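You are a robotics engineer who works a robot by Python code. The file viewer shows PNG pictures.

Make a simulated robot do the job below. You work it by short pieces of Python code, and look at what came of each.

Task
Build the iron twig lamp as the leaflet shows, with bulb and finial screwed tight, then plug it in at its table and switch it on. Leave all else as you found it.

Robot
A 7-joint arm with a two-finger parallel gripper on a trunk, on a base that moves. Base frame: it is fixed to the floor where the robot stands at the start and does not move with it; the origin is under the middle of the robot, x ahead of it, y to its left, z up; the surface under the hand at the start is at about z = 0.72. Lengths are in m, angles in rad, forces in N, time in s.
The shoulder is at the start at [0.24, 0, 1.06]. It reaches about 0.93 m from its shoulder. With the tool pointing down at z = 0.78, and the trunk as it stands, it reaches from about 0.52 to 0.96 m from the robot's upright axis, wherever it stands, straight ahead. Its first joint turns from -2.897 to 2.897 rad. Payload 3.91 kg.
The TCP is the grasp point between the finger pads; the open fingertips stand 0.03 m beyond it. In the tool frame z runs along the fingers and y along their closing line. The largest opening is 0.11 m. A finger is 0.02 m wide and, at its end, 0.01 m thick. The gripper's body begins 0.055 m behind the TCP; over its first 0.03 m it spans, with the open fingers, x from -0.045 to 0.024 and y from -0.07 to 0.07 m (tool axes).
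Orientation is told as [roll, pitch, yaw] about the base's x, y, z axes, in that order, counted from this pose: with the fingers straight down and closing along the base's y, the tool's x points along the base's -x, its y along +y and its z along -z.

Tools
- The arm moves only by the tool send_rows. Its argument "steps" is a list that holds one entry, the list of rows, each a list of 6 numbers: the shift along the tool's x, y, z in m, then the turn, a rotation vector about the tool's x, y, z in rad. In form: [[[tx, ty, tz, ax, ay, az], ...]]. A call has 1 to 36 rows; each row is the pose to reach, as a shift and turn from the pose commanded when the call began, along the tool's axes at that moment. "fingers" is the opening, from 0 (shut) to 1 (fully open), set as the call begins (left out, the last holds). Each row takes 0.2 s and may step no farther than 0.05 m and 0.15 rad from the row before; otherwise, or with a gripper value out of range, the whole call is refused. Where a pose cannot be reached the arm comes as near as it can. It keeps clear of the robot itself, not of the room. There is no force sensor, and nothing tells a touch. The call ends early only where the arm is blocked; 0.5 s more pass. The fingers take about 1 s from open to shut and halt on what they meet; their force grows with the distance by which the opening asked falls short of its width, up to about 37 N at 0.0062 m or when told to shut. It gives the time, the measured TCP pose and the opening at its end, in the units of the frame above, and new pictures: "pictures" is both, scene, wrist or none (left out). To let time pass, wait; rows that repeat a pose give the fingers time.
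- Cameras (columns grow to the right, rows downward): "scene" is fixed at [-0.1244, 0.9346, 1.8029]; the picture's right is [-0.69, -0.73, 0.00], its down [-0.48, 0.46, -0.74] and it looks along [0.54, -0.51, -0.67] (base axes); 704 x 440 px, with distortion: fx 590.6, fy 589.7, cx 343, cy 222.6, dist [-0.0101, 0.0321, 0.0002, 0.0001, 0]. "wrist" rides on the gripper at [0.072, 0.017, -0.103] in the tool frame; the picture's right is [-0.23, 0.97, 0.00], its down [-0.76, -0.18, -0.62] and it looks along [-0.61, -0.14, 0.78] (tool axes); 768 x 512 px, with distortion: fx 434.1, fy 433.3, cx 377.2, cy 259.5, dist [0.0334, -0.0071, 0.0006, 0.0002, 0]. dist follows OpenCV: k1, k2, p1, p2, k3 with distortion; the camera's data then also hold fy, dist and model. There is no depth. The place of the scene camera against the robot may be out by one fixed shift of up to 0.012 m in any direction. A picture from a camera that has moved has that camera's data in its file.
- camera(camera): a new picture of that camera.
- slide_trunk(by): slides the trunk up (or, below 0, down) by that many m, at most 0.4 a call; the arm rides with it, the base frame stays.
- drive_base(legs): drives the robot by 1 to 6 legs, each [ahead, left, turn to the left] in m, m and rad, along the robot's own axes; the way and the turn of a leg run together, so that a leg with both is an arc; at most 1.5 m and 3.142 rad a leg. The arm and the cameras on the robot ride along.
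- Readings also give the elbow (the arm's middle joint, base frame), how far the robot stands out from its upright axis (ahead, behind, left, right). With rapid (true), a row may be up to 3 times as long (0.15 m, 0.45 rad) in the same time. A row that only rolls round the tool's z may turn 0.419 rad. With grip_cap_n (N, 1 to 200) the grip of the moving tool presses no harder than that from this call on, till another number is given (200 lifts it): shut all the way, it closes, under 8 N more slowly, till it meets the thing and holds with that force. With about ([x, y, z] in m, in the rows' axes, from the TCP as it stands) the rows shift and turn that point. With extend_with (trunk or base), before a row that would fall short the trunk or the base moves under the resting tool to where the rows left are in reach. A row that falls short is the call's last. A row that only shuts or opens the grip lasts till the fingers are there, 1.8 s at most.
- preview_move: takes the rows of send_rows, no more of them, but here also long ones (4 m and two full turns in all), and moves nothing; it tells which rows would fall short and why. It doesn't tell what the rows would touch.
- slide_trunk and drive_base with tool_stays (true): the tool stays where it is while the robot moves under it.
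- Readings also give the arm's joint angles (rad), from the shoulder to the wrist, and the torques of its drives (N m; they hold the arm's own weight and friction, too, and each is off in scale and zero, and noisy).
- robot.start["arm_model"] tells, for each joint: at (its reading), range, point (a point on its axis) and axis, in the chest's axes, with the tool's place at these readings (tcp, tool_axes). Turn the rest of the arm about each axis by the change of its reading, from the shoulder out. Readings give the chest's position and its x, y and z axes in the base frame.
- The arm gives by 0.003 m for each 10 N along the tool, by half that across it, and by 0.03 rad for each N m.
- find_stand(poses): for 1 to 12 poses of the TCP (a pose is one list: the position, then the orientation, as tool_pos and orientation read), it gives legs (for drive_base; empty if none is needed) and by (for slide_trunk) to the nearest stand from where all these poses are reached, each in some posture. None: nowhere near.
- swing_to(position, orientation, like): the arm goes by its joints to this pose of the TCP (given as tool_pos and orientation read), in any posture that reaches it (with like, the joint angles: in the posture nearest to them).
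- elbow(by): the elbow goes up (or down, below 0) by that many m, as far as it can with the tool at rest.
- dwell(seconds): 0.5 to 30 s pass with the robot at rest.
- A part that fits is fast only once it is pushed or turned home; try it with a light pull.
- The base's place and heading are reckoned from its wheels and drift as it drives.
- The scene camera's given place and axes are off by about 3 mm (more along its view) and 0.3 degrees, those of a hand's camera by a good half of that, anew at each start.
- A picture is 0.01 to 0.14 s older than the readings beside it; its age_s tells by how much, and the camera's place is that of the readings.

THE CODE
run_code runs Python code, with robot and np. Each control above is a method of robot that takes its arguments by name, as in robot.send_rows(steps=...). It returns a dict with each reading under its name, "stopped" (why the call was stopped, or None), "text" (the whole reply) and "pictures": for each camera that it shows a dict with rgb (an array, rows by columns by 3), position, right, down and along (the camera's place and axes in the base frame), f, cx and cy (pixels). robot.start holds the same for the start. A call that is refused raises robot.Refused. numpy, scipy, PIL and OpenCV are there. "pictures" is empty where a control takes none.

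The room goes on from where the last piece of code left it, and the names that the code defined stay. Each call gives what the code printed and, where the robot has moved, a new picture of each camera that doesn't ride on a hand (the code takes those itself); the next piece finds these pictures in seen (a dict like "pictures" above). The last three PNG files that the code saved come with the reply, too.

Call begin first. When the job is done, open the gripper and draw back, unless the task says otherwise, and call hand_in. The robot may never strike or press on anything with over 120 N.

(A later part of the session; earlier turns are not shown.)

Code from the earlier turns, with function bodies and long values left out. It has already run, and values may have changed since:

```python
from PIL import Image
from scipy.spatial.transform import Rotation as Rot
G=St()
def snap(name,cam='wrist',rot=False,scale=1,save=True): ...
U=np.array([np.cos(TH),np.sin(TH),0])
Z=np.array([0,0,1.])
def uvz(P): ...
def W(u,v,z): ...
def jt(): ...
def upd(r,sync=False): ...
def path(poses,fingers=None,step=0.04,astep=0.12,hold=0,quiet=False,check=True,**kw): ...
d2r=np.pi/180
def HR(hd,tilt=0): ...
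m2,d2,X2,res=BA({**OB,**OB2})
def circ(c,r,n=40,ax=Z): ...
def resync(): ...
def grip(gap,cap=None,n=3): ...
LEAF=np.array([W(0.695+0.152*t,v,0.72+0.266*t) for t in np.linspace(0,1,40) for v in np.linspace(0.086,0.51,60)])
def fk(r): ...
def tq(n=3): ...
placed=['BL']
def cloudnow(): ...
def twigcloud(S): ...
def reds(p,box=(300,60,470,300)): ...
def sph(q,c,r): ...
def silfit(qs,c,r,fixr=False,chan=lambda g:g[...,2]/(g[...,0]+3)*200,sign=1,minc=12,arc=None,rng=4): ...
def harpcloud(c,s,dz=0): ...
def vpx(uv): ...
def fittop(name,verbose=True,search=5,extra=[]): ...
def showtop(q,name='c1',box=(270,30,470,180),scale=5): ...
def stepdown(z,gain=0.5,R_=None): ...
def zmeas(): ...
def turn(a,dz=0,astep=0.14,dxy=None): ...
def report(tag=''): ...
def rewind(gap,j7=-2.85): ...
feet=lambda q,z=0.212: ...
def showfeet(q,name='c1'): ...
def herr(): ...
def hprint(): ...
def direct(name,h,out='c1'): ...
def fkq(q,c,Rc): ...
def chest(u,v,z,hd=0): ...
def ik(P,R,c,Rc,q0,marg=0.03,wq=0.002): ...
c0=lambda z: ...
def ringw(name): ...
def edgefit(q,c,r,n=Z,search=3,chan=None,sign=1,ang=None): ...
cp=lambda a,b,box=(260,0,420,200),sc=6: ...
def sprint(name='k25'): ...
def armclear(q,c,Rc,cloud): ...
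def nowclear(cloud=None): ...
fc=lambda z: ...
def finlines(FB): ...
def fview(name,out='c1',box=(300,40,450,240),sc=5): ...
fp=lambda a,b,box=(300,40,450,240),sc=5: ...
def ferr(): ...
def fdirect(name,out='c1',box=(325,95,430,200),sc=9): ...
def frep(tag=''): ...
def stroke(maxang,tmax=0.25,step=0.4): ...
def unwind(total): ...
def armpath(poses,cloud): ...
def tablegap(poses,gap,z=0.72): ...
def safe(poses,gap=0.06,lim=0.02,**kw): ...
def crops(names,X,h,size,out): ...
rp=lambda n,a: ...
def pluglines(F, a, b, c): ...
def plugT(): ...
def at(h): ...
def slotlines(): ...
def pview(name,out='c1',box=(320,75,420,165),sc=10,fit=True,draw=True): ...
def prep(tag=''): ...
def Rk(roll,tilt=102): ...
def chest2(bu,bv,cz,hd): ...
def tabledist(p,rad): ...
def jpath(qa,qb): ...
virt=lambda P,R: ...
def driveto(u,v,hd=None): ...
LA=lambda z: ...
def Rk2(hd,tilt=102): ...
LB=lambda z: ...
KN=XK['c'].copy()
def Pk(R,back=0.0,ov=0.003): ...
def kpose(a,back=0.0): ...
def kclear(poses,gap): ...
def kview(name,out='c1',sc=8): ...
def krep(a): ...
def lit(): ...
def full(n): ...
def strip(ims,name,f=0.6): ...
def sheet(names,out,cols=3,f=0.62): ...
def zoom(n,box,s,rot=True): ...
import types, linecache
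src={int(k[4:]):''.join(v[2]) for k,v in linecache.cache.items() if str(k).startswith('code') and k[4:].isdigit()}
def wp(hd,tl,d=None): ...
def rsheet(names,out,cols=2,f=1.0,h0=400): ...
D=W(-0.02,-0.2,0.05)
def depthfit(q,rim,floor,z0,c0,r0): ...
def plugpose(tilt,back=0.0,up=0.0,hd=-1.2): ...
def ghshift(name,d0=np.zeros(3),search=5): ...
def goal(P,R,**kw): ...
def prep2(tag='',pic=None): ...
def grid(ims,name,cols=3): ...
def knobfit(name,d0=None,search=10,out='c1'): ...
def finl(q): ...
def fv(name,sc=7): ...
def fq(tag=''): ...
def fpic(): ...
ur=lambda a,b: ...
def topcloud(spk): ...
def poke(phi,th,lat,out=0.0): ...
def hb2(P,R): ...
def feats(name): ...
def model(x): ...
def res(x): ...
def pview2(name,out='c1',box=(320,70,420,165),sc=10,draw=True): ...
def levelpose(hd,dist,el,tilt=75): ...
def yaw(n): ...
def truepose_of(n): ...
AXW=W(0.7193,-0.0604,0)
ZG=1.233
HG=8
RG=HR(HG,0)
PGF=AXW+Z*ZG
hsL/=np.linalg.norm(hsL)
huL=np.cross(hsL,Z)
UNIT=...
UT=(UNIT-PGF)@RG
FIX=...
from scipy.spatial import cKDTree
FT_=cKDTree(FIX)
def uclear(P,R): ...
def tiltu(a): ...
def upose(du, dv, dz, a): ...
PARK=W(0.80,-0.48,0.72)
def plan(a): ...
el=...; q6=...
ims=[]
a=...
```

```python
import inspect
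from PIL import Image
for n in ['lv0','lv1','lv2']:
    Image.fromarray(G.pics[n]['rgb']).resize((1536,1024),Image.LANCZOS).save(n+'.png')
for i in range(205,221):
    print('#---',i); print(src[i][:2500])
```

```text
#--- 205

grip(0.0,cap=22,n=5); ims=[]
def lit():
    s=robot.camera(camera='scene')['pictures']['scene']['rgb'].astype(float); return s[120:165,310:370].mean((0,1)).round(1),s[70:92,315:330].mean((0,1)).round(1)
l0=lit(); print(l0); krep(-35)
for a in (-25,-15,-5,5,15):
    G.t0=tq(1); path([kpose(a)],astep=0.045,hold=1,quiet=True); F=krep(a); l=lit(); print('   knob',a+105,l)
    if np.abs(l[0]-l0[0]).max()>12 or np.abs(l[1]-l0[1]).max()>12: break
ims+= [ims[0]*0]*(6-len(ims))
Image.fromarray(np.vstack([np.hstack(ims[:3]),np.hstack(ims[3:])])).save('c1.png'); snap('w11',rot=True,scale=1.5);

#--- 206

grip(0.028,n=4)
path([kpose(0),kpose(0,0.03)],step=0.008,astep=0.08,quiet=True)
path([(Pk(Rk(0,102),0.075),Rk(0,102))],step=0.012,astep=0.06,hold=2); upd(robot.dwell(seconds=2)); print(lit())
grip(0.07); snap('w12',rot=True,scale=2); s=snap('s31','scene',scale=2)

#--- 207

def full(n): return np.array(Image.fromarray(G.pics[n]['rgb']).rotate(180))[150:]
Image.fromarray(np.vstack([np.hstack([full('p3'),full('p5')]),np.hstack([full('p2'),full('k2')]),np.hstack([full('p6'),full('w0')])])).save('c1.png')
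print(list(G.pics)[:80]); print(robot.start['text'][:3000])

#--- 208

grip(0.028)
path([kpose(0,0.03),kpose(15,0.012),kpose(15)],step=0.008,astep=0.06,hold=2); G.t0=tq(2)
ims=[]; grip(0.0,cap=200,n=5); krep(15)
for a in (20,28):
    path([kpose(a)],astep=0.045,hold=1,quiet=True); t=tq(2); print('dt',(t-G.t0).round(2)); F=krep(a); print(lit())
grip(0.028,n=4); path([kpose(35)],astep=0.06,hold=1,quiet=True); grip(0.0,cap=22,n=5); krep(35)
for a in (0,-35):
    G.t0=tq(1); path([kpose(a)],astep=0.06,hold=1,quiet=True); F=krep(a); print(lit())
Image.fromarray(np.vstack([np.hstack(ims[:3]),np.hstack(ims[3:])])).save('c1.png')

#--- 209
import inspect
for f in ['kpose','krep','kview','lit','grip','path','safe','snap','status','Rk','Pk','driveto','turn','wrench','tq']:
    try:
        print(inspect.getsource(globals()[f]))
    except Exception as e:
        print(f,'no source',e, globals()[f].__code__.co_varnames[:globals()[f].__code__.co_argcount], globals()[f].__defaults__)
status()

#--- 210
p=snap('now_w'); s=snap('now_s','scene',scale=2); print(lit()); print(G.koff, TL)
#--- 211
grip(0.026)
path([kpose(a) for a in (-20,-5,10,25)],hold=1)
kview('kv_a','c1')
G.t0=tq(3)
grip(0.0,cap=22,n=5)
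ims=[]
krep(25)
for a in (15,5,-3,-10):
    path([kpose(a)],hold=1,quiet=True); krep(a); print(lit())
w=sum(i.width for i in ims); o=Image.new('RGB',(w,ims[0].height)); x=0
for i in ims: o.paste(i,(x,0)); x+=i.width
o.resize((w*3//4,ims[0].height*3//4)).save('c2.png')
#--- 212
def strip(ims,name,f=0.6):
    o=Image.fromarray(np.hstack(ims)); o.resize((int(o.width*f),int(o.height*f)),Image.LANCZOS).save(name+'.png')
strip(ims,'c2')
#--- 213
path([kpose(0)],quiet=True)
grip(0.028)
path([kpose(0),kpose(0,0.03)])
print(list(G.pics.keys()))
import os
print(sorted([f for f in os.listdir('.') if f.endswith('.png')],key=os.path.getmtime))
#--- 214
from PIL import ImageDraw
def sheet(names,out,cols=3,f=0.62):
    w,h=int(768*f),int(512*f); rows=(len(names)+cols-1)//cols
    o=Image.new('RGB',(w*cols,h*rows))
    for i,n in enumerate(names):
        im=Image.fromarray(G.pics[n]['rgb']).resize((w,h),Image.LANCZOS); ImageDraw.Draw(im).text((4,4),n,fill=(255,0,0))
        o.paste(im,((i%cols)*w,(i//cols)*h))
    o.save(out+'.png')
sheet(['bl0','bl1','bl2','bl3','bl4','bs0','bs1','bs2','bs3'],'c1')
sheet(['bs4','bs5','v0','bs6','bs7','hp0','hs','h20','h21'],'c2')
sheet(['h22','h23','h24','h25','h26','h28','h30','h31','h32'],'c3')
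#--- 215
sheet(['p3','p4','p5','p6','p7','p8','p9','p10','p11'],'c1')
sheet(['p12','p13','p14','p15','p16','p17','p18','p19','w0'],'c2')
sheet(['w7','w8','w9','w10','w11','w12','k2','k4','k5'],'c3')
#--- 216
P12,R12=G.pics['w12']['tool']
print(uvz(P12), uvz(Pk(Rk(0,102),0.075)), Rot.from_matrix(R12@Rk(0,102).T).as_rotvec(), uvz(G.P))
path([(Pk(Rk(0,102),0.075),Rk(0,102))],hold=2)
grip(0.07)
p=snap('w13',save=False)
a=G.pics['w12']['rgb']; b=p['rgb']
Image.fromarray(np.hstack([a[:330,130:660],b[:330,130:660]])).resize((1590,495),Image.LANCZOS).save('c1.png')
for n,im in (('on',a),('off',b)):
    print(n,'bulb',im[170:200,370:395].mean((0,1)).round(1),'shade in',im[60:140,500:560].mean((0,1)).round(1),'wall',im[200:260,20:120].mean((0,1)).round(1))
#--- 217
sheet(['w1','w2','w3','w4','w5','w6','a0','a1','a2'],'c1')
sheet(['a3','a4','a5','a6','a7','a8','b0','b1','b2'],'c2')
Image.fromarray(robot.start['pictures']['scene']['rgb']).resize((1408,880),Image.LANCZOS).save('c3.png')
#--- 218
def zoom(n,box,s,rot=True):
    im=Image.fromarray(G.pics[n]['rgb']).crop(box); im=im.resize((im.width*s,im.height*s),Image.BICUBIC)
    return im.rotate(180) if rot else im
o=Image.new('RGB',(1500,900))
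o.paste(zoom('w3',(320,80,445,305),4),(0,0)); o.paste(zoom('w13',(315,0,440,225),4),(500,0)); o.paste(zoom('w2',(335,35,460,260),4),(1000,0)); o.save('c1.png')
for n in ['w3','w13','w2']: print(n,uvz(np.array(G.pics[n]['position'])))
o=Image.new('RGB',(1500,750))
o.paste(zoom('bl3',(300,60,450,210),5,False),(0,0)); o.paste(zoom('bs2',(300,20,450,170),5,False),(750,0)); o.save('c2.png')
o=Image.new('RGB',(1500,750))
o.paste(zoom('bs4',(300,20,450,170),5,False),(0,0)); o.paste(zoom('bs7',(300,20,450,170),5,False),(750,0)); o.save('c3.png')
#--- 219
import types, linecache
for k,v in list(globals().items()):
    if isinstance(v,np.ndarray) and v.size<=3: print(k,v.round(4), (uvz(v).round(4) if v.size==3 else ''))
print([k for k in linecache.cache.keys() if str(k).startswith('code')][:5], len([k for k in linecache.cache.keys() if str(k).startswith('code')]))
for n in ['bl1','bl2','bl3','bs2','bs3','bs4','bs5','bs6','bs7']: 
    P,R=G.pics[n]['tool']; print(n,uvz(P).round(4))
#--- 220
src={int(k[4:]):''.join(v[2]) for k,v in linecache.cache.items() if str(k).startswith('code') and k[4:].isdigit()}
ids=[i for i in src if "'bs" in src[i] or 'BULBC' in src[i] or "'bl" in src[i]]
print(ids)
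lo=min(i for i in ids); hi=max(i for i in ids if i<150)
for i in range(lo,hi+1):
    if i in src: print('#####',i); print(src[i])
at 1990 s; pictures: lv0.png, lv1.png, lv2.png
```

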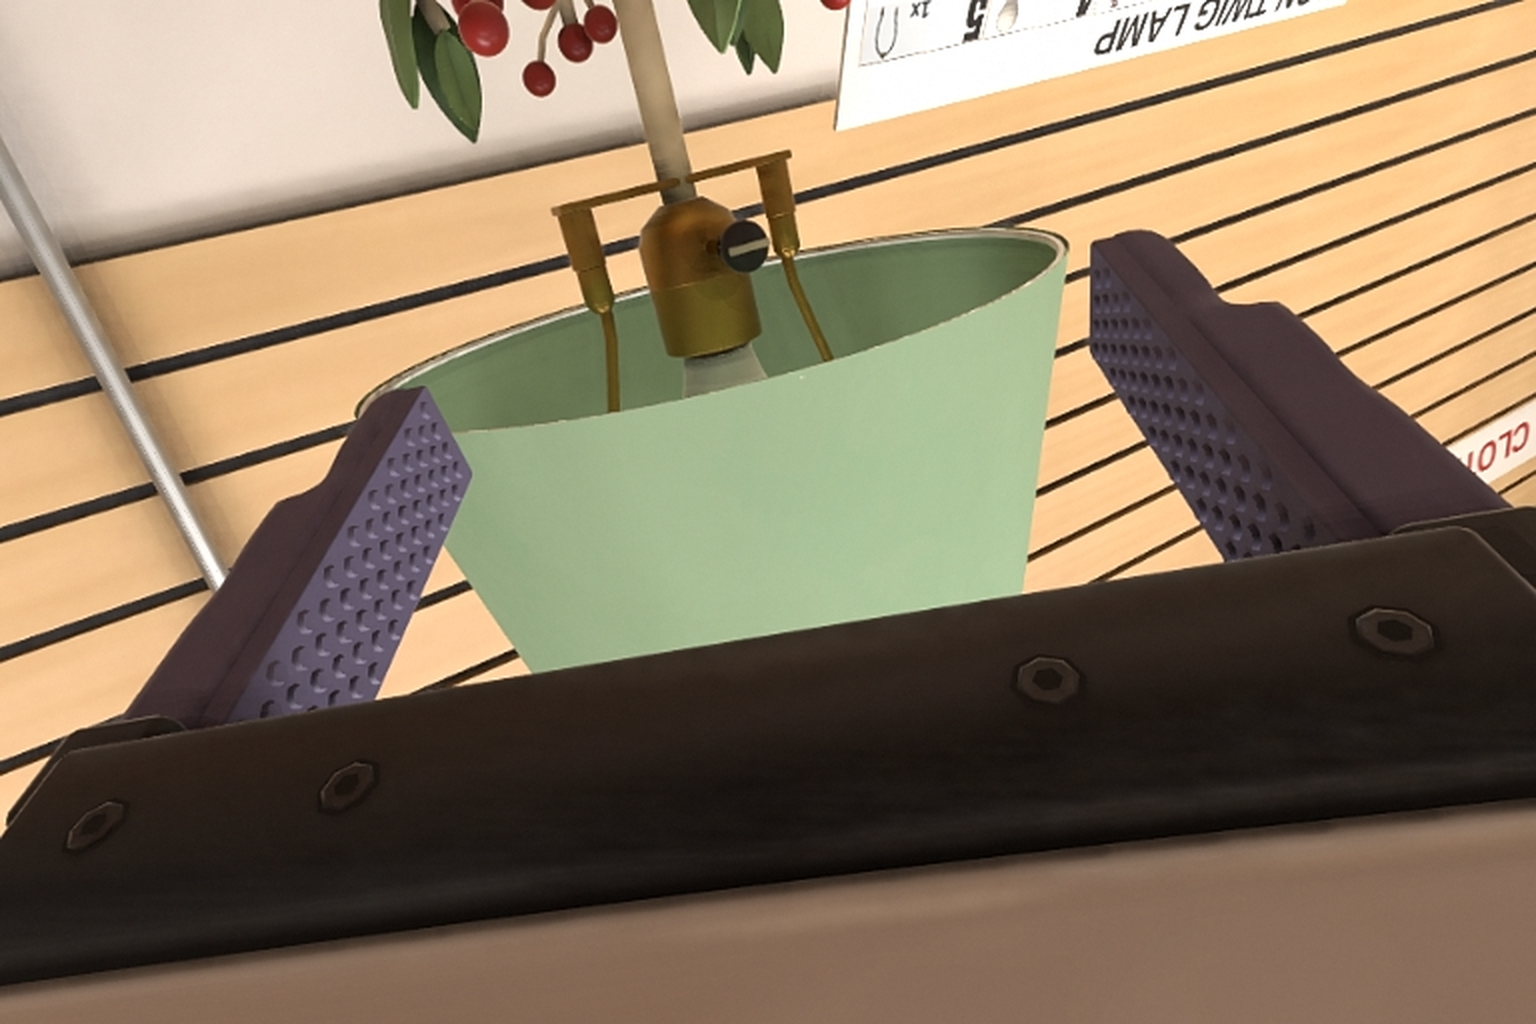

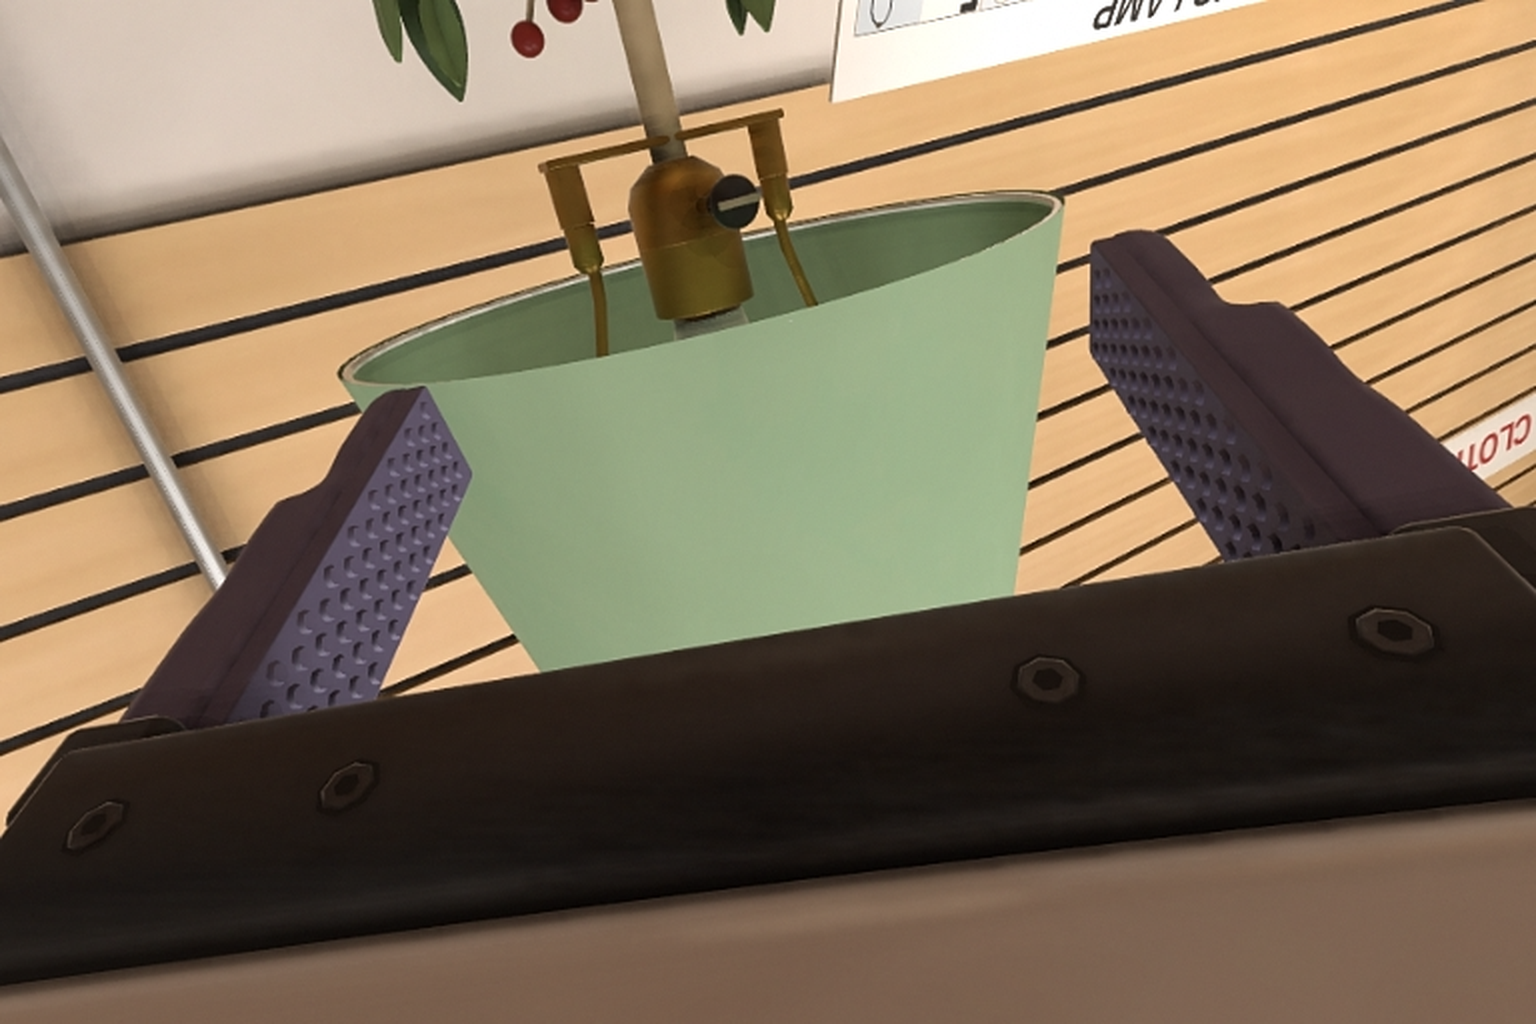

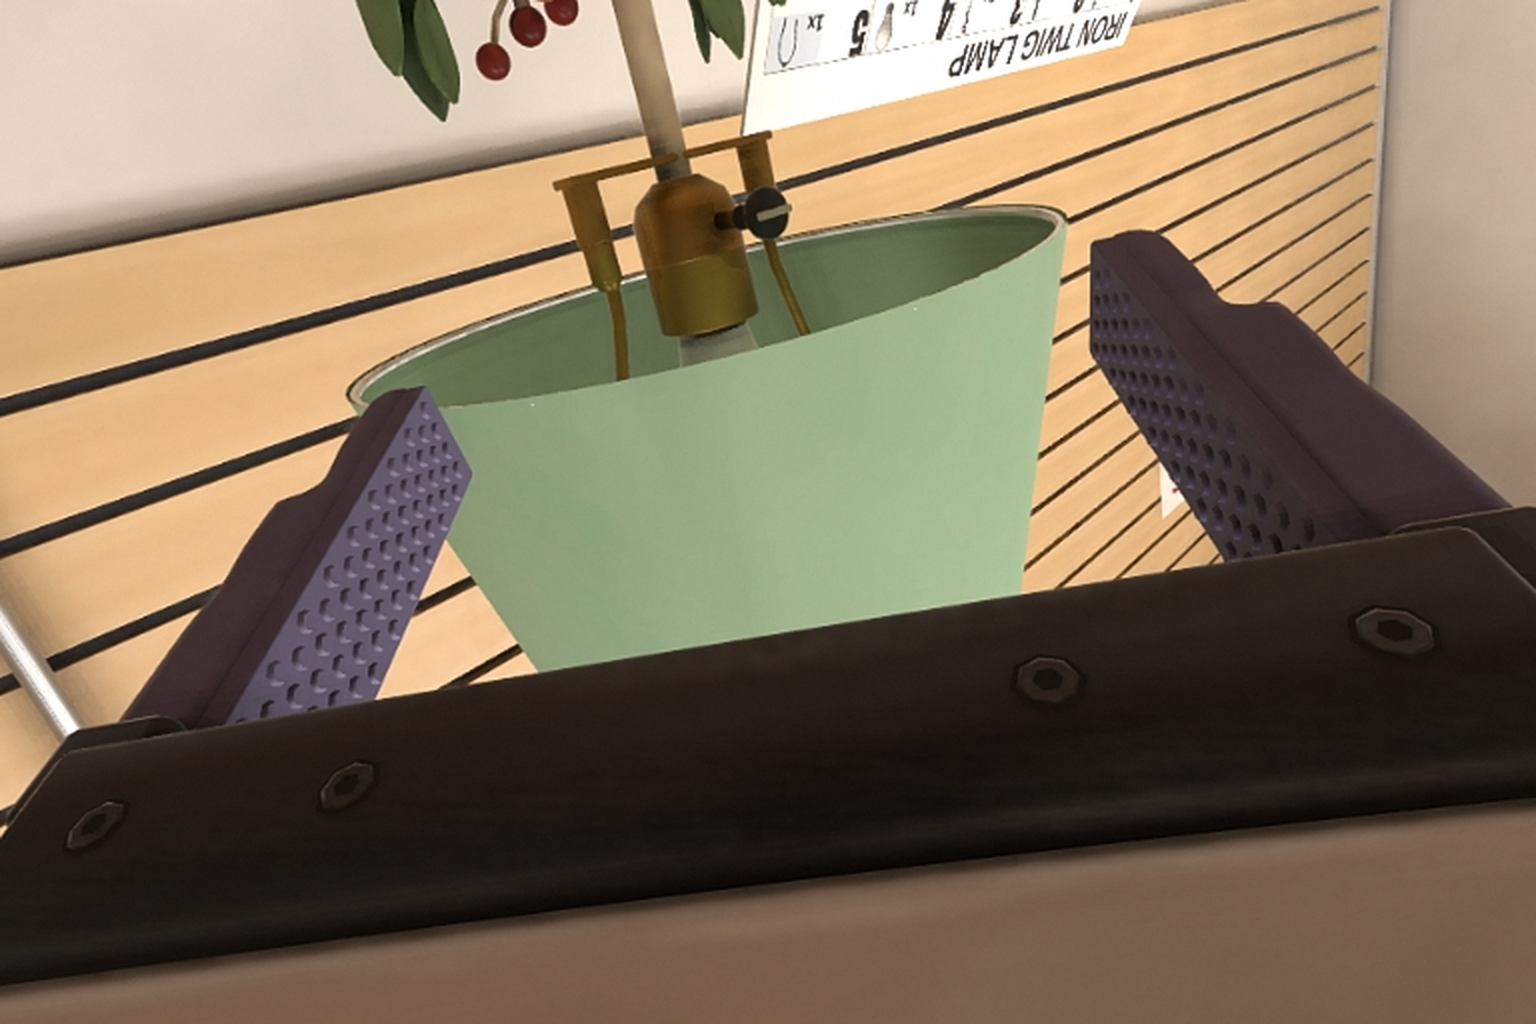

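```python
src={int(k[4:]):''.join(v[2]) for k,v in linecache.cache.items() if str(k).startswith('code') and k[4:].isdigit()}
print(max(src))
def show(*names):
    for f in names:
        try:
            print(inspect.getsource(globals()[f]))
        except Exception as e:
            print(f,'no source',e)
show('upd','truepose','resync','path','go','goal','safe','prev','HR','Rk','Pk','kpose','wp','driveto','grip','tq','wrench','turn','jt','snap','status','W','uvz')
```

```text
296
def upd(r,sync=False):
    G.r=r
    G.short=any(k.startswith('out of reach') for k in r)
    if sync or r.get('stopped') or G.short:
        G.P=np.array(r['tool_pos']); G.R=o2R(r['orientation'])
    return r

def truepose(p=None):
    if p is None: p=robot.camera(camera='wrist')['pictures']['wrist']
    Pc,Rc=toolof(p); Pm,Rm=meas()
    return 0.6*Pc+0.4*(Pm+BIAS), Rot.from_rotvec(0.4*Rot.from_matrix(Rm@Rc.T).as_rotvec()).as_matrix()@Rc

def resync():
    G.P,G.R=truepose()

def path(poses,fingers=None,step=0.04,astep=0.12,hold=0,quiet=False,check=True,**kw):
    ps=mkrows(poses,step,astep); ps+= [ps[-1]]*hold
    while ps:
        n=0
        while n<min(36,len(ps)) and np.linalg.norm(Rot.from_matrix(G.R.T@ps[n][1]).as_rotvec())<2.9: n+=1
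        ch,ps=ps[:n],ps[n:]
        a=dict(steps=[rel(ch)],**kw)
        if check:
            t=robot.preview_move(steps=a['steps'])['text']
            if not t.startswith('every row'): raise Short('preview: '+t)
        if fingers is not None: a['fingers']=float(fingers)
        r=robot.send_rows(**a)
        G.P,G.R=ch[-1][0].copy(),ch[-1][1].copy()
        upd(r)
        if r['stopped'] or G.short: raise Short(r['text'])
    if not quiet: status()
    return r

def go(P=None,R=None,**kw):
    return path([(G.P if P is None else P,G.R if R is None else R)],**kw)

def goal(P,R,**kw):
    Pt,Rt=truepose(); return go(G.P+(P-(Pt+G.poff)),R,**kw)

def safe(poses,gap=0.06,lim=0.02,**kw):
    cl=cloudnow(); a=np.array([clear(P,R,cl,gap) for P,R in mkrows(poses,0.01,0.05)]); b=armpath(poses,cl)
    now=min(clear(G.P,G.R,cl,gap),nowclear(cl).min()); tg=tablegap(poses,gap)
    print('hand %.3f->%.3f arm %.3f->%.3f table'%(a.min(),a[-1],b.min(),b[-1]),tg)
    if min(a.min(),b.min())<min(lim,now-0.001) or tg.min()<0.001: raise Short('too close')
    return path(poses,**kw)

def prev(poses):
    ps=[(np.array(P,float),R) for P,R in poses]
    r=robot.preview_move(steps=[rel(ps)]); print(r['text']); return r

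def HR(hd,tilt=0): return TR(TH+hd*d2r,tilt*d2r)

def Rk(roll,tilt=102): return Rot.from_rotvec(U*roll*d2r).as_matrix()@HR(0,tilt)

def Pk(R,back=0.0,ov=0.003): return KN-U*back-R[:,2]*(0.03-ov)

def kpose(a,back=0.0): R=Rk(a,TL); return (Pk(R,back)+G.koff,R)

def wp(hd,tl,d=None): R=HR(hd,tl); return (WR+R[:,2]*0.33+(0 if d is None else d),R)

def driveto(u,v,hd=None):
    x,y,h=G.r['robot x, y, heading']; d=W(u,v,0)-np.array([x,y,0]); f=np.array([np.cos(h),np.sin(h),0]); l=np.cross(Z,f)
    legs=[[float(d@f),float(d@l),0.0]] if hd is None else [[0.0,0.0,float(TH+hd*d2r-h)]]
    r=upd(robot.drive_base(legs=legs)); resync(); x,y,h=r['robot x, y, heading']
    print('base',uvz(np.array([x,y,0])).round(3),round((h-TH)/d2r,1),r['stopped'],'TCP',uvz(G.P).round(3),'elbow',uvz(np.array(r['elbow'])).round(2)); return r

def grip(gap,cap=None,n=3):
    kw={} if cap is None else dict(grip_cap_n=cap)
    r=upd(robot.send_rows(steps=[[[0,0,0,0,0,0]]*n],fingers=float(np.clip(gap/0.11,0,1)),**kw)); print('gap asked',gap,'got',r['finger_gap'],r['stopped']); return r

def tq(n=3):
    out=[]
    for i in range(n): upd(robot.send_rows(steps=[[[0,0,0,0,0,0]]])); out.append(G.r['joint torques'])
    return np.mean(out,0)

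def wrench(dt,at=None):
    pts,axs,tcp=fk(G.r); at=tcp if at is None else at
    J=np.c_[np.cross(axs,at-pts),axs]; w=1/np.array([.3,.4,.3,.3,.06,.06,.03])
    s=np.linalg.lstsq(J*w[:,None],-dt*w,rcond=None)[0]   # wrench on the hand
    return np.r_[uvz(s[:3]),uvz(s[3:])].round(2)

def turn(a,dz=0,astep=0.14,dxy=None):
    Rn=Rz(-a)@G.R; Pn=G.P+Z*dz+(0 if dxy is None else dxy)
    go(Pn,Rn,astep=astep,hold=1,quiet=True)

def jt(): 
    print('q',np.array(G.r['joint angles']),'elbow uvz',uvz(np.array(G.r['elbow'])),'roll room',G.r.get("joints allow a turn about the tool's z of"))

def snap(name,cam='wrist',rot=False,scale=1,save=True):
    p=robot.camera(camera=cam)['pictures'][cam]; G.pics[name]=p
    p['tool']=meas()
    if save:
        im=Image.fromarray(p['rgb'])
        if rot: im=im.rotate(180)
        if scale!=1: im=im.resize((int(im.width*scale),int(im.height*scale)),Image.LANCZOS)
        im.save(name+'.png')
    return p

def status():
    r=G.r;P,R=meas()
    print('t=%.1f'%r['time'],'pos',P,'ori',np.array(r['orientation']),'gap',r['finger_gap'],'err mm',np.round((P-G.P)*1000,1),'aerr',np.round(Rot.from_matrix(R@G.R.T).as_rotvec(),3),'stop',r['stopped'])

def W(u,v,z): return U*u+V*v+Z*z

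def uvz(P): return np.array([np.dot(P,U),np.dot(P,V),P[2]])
at 1990 s; pictures: none, as the robot has not moved
```

```python
sheet(['w1','w2','w3','w4','w5','w6','a0','a1','a2'],'c1')
sheet(['bx0','bx1','bx2','e0','e1','e2'],'c2',cols=3,f=0.68)
s=snap('now_s','scene',scale=2)
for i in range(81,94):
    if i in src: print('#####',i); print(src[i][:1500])
```

```text
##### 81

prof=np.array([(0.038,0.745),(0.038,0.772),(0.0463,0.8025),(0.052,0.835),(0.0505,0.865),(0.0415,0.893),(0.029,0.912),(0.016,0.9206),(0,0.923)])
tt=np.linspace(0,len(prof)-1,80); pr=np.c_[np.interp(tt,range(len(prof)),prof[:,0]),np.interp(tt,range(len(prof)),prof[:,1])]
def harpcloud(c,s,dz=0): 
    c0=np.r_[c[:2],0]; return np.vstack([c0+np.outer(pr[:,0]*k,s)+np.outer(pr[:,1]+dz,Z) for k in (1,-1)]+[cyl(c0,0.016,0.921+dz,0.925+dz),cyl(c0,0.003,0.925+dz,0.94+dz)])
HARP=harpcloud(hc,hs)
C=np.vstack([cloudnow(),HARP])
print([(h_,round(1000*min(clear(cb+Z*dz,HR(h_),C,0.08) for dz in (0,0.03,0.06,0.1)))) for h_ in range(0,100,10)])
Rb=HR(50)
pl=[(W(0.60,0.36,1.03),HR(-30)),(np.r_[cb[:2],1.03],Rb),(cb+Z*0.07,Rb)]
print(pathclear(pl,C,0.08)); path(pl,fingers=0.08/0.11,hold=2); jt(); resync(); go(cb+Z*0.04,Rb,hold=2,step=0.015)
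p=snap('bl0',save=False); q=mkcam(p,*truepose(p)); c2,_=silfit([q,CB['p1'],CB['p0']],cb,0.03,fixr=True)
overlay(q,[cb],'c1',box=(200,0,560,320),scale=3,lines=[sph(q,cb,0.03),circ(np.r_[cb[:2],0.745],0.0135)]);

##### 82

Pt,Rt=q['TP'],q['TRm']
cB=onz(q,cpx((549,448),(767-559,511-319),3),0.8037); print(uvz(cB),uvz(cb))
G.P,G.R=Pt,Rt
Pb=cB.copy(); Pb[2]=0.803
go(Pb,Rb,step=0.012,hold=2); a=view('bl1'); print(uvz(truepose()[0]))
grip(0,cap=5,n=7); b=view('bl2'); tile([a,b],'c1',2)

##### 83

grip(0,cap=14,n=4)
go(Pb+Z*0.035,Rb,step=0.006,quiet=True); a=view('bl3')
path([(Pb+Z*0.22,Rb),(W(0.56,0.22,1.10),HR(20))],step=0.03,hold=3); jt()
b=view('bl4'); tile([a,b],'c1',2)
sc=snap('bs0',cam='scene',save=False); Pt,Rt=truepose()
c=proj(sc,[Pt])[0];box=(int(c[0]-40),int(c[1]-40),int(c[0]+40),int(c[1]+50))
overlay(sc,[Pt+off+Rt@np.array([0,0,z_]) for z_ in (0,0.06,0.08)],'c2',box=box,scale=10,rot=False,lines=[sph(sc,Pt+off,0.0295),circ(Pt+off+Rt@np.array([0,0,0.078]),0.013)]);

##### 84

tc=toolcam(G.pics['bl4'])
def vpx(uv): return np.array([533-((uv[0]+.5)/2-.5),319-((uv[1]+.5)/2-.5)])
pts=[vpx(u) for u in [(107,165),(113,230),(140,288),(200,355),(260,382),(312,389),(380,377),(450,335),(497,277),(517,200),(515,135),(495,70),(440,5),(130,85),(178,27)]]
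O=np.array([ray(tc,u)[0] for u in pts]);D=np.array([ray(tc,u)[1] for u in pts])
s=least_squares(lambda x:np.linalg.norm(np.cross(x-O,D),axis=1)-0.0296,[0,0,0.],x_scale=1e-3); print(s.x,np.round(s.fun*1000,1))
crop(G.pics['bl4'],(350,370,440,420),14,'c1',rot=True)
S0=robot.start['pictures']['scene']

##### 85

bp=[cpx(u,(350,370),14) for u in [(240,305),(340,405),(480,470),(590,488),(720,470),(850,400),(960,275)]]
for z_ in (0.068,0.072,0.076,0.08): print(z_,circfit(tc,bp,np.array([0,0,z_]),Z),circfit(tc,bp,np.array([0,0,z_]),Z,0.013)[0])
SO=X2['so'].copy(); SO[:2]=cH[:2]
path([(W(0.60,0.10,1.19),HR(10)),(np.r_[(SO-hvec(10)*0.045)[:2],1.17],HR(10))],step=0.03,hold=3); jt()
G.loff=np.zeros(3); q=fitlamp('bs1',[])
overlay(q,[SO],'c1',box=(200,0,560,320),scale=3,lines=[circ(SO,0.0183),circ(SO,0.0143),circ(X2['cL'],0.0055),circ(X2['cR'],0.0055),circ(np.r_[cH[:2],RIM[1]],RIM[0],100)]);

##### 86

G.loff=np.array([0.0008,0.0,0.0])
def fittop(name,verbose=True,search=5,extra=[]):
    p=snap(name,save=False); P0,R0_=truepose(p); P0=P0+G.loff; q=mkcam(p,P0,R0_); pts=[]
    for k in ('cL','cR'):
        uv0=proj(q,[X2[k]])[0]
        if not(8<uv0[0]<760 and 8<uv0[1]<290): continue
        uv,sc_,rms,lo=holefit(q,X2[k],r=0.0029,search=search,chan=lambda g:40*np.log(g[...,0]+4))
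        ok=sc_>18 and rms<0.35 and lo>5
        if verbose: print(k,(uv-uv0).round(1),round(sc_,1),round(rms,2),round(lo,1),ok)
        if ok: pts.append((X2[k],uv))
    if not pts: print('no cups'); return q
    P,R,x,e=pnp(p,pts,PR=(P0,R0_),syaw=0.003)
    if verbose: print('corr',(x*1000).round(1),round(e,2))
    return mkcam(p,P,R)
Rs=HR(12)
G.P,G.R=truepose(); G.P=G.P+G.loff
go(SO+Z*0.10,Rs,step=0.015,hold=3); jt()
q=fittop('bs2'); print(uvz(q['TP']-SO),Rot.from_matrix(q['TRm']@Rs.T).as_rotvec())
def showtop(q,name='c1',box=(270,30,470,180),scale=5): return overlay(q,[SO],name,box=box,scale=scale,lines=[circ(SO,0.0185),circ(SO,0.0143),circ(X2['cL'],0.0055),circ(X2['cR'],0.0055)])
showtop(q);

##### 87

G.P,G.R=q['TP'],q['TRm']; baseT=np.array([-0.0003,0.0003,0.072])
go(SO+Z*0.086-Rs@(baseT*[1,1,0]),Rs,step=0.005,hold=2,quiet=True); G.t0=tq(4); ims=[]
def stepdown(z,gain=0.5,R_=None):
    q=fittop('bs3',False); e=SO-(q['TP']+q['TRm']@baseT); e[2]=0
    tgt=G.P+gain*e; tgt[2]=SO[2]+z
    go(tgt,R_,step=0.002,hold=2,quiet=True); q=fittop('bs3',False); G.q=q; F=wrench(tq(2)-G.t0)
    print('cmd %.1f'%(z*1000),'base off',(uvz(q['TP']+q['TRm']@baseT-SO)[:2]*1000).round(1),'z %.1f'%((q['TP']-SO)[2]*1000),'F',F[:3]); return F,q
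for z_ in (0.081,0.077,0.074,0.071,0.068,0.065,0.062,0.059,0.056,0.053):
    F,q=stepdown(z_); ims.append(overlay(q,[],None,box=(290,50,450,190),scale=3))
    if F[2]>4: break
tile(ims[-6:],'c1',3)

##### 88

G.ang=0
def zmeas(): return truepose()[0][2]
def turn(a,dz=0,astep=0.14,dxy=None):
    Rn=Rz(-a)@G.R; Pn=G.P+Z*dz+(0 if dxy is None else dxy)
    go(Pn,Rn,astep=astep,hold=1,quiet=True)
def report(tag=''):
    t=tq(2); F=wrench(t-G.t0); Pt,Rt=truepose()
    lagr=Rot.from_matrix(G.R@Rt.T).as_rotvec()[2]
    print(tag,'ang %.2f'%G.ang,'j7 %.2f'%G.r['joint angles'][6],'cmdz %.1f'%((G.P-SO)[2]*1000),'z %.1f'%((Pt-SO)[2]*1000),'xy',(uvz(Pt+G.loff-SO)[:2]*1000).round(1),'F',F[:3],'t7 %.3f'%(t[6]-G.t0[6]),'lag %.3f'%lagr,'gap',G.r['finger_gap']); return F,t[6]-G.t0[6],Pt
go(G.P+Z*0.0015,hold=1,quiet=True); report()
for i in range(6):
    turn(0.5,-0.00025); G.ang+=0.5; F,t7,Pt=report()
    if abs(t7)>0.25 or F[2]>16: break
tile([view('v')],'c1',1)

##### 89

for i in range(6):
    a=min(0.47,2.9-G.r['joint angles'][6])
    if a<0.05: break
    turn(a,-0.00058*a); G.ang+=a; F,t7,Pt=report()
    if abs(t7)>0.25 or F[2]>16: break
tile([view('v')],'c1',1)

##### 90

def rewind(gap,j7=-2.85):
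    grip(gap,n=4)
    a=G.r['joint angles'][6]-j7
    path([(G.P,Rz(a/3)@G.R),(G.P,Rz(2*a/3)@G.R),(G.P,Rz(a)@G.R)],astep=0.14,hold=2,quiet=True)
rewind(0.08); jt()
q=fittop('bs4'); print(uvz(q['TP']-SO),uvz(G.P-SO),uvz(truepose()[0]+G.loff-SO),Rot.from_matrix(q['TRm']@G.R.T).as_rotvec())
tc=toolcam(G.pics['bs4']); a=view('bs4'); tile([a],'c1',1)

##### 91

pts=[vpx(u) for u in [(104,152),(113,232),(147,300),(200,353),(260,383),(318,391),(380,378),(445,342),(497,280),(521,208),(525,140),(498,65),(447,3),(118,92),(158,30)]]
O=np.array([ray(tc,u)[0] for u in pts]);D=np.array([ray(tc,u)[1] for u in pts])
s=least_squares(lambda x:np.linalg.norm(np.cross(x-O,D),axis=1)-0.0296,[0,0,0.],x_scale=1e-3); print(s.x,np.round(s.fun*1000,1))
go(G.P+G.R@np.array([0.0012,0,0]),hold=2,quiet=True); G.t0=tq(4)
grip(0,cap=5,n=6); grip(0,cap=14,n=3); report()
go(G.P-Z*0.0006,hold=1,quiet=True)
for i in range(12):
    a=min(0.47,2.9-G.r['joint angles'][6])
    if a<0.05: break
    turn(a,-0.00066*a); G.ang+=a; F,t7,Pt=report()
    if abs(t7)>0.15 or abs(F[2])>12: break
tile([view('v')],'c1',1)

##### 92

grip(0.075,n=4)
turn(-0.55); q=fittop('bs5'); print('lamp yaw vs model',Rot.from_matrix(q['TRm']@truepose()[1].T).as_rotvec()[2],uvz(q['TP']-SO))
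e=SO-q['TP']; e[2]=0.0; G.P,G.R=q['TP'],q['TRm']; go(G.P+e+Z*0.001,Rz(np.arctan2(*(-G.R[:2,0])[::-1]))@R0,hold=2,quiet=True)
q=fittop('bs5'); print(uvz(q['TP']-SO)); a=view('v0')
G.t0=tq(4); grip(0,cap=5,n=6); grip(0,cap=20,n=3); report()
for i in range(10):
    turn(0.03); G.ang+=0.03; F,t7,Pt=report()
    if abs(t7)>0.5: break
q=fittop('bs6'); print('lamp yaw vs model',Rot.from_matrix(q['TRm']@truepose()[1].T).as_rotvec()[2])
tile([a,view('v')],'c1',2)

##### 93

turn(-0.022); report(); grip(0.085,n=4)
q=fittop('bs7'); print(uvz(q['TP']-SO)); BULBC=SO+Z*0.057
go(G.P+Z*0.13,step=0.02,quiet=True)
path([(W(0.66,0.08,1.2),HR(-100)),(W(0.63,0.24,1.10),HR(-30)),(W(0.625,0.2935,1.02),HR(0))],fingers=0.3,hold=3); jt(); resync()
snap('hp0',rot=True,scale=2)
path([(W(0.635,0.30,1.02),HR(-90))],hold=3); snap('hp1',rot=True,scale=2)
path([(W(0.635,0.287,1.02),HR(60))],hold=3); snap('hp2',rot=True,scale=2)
at 1990 s; pictures: c1.png, c2.png, now_s.png
```

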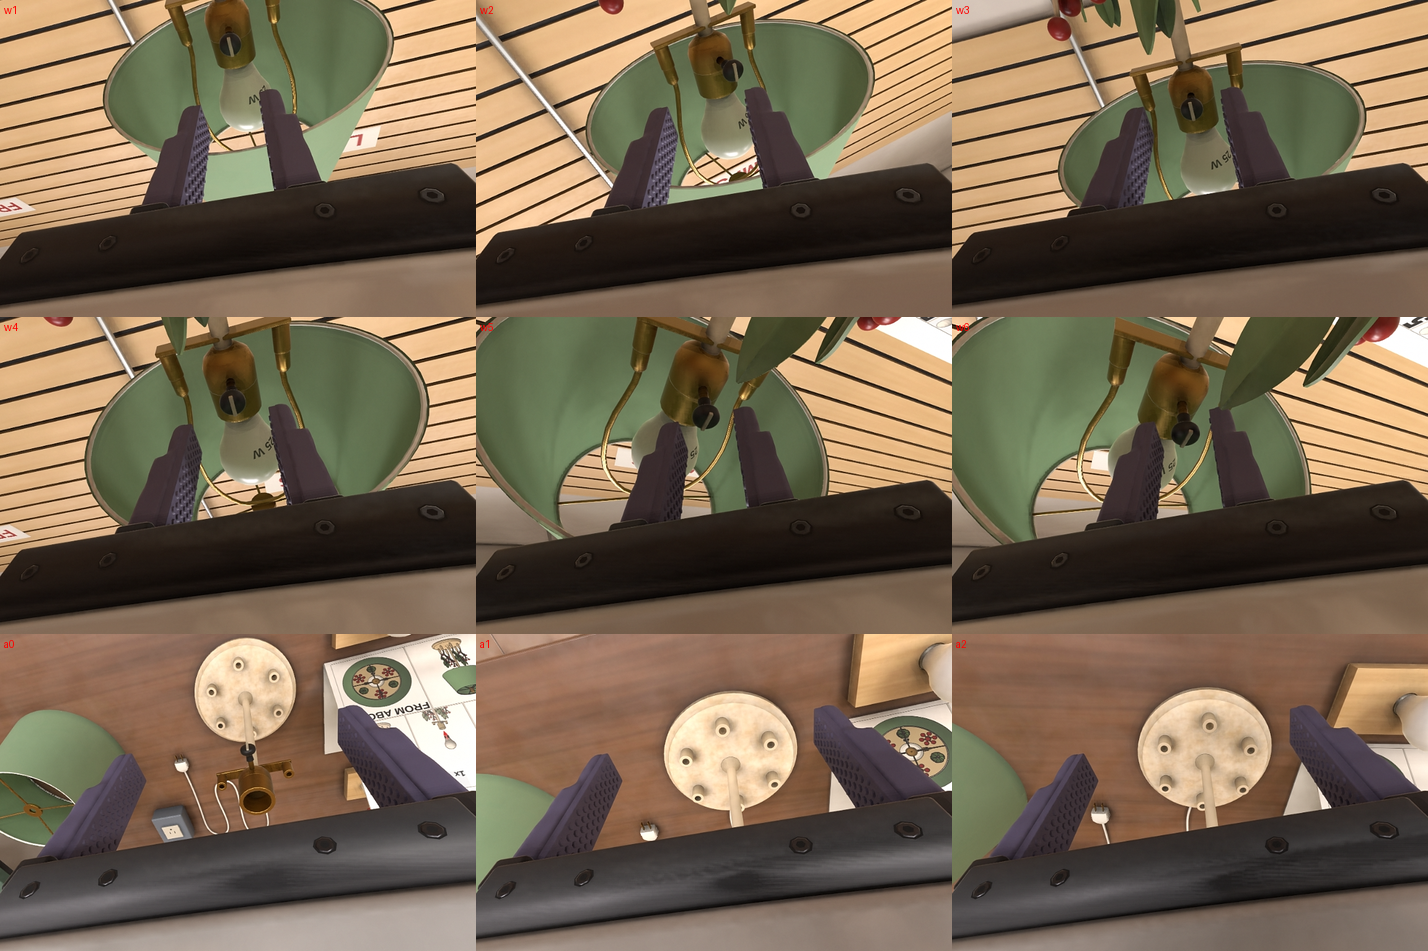

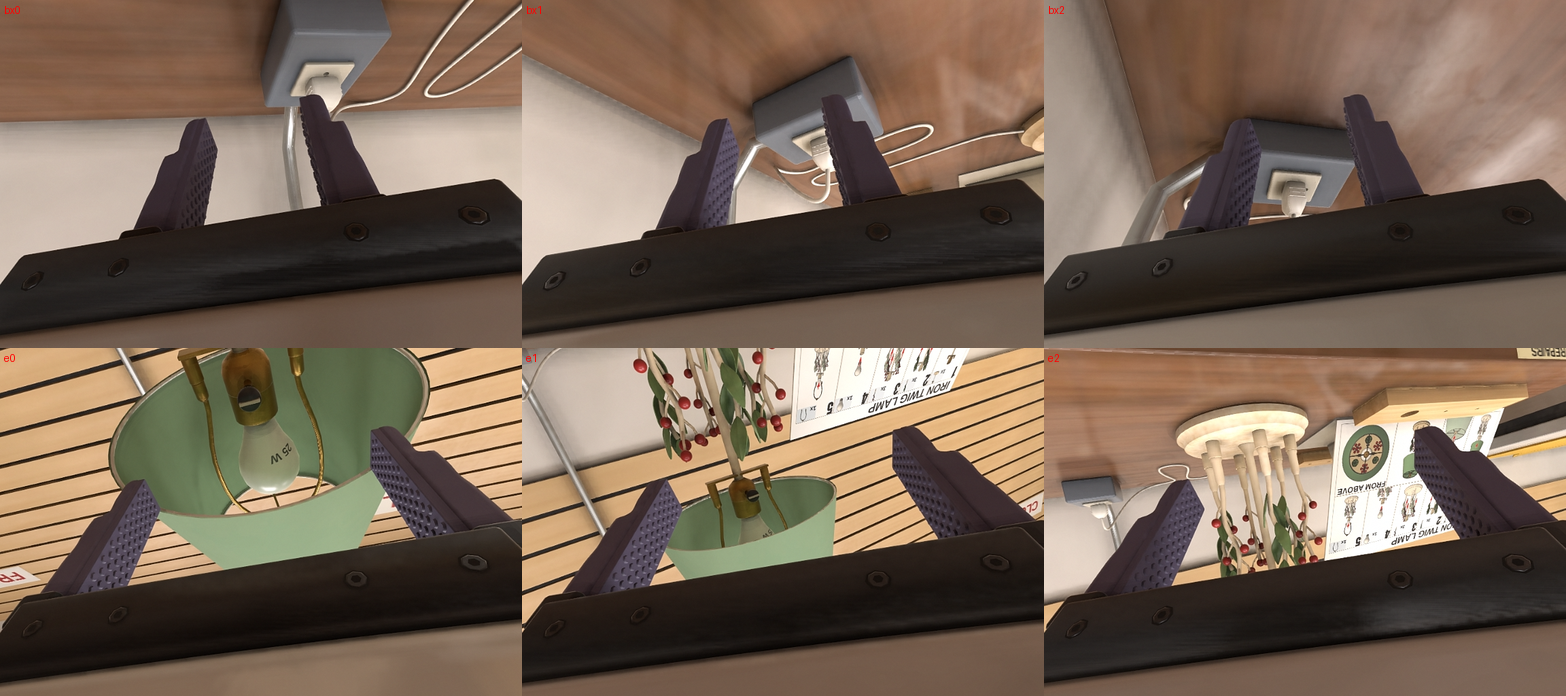

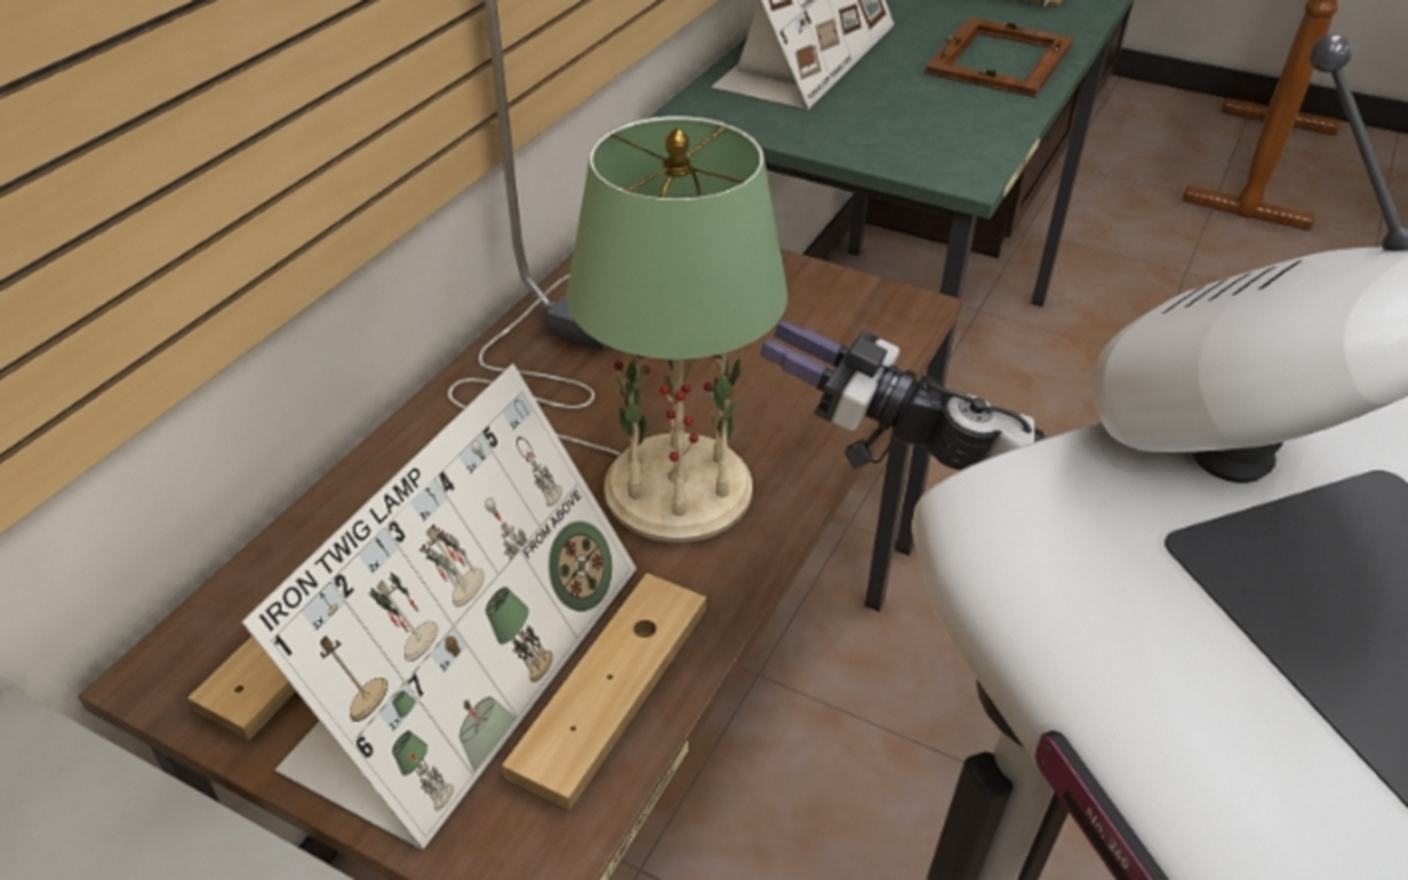

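```python
for i in (255,256,257,261):
    print('#####',i); print(src[i][:1500])
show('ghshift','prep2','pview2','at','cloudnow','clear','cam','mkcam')
path([(Pk(Rk(0),0.135)-G.kd,Rk(0))],step=0.02,quiet=True)
safe([wp(0,90,D)],gap=0.04,step=0.02); jt()
grip(0.045,cap=200)
```

```text
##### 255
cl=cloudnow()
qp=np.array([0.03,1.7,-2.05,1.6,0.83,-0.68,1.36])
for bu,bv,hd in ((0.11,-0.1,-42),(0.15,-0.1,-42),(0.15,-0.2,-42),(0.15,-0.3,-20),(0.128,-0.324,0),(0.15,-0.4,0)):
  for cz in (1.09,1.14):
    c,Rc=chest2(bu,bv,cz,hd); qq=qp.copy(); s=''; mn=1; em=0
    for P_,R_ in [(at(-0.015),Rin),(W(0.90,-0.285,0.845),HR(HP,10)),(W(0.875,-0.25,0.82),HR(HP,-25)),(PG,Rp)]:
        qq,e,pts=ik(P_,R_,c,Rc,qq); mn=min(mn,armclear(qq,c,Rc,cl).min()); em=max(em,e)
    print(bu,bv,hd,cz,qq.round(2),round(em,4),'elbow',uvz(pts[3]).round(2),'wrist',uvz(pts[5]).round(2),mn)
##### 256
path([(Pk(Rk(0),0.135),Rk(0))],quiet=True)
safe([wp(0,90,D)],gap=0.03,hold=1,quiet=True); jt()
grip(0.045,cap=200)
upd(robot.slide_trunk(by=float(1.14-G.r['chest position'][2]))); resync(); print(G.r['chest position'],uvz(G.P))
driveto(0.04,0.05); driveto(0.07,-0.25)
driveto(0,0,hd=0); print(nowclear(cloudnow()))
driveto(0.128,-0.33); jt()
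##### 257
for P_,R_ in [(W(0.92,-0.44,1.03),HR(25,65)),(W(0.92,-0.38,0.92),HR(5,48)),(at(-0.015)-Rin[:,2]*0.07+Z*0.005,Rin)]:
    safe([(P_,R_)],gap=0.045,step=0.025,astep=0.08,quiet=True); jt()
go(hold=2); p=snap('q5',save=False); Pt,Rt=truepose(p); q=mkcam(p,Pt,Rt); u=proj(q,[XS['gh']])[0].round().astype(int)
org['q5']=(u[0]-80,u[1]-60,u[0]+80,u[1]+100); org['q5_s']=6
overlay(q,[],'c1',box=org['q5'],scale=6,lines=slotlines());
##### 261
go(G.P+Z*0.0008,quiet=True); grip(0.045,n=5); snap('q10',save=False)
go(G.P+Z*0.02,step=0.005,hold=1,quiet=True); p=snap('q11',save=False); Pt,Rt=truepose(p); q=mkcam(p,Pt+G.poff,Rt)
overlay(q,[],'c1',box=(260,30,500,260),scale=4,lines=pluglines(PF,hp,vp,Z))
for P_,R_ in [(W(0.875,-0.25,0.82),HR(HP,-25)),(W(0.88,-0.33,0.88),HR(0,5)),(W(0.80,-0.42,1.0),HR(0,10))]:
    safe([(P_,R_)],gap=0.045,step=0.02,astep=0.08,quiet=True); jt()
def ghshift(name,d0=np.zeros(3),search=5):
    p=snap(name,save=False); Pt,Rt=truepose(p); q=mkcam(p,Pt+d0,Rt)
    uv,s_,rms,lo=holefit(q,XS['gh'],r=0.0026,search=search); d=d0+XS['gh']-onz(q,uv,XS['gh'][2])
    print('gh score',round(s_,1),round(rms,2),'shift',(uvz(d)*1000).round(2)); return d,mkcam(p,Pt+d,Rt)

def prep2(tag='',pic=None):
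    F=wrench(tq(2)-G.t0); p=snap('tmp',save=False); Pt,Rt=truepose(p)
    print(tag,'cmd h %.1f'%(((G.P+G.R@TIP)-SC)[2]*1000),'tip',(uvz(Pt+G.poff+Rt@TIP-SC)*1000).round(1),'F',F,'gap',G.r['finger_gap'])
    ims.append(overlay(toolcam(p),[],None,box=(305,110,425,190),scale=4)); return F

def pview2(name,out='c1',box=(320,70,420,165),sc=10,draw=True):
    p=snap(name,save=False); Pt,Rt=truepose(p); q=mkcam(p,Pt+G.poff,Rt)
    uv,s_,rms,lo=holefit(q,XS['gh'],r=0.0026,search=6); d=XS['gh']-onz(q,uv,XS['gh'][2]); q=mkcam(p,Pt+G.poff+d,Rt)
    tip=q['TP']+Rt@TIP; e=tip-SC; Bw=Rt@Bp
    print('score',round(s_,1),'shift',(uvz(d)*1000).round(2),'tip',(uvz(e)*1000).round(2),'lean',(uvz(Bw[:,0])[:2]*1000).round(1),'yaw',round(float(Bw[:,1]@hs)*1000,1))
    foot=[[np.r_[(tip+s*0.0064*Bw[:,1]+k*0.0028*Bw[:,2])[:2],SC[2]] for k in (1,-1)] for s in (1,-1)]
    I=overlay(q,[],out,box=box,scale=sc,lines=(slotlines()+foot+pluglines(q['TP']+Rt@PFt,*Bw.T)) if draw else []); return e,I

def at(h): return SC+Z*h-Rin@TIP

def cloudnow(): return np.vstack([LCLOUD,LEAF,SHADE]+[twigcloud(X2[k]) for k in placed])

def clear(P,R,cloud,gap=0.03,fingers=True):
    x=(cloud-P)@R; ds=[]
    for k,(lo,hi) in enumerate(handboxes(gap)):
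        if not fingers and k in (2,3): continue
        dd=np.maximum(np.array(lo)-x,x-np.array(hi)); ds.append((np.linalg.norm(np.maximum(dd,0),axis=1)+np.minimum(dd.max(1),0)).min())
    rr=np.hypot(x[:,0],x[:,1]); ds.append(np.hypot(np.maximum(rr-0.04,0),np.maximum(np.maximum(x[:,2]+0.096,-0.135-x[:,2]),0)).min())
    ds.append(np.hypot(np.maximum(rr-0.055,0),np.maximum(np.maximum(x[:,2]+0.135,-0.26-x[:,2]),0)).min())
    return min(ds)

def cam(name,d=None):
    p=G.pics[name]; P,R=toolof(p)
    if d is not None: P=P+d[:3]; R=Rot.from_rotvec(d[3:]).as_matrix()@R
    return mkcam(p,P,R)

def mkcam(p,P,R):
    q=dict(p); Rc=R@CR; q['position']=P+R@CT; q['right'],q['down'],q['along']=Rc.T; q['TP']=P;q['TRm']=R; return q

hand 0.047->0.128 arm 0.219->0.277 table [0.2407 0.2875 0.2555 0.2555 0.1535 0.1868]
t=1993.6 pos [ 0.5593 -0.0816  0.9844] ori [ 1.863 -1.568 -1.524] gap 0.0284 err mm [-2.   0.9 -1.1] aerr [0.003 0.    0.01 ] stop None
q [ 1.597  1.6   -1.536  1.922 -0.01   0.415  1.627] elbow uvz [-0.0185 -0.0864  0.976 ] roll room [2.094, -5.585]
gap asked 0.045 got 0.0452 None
at 1995 s; pictures: scene
```

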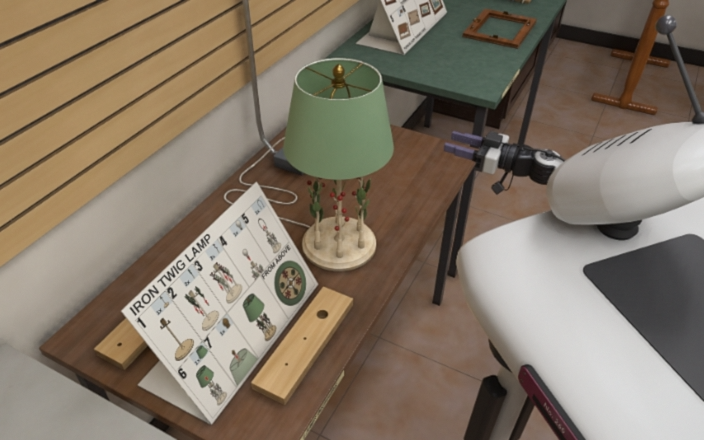

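```python
print(uvz(G.P))
upd(robot.slide_trunk(by=float(1.14-G.r['chest position'][2]))); resync(); print(G.r['chest position'],uvz(G.P),nowclear(cloudnow()))
driveto(0.04,0.05); driveto(0.07,-0.25)
driveto(0,0,hd=0); print(nowclear(cloudnow()))
driveto(0.128,-0.33); jt()
```

```text
[ 0.5046 -0.2594  0.9855]
[0.0359, 0.2929, 1.1378] [ 0.5052 -0.2591  1.1603] [0.399 0.304 0.545 0.294]
base [0.041 0.046 0.   ] -42.1 None TCP [ 0.521 -0.573  1.161] elbow [-0.01 -0.4   1.15]
base [ 0.069 -0.245  0.   ] -41.8 None TCP [ 0.55  -0.867  1.16 ] elbow [ 0.03 -0.69  1.15]
base [ 0.068 -0.251  0.   ] 0.5 None TCP [ 0.839 -0.384  1.161] elbow [ 0.34 -0.61  1.15]
[0.276 0.302 0.477 0.292]
base [ 0.129 -0.325  0.   ] 0.3 None TCP [ 0.899 -0.464  1.161] elbow [ 0.39 -0.69  1.15]
q [ 1.599  1.604 -1.534  1.929 -0.007  0.407  1.628] elbow uvz [ 0.3929 -0.6874  1.1508] roll room None
at 2007 s; pictures: scene
```

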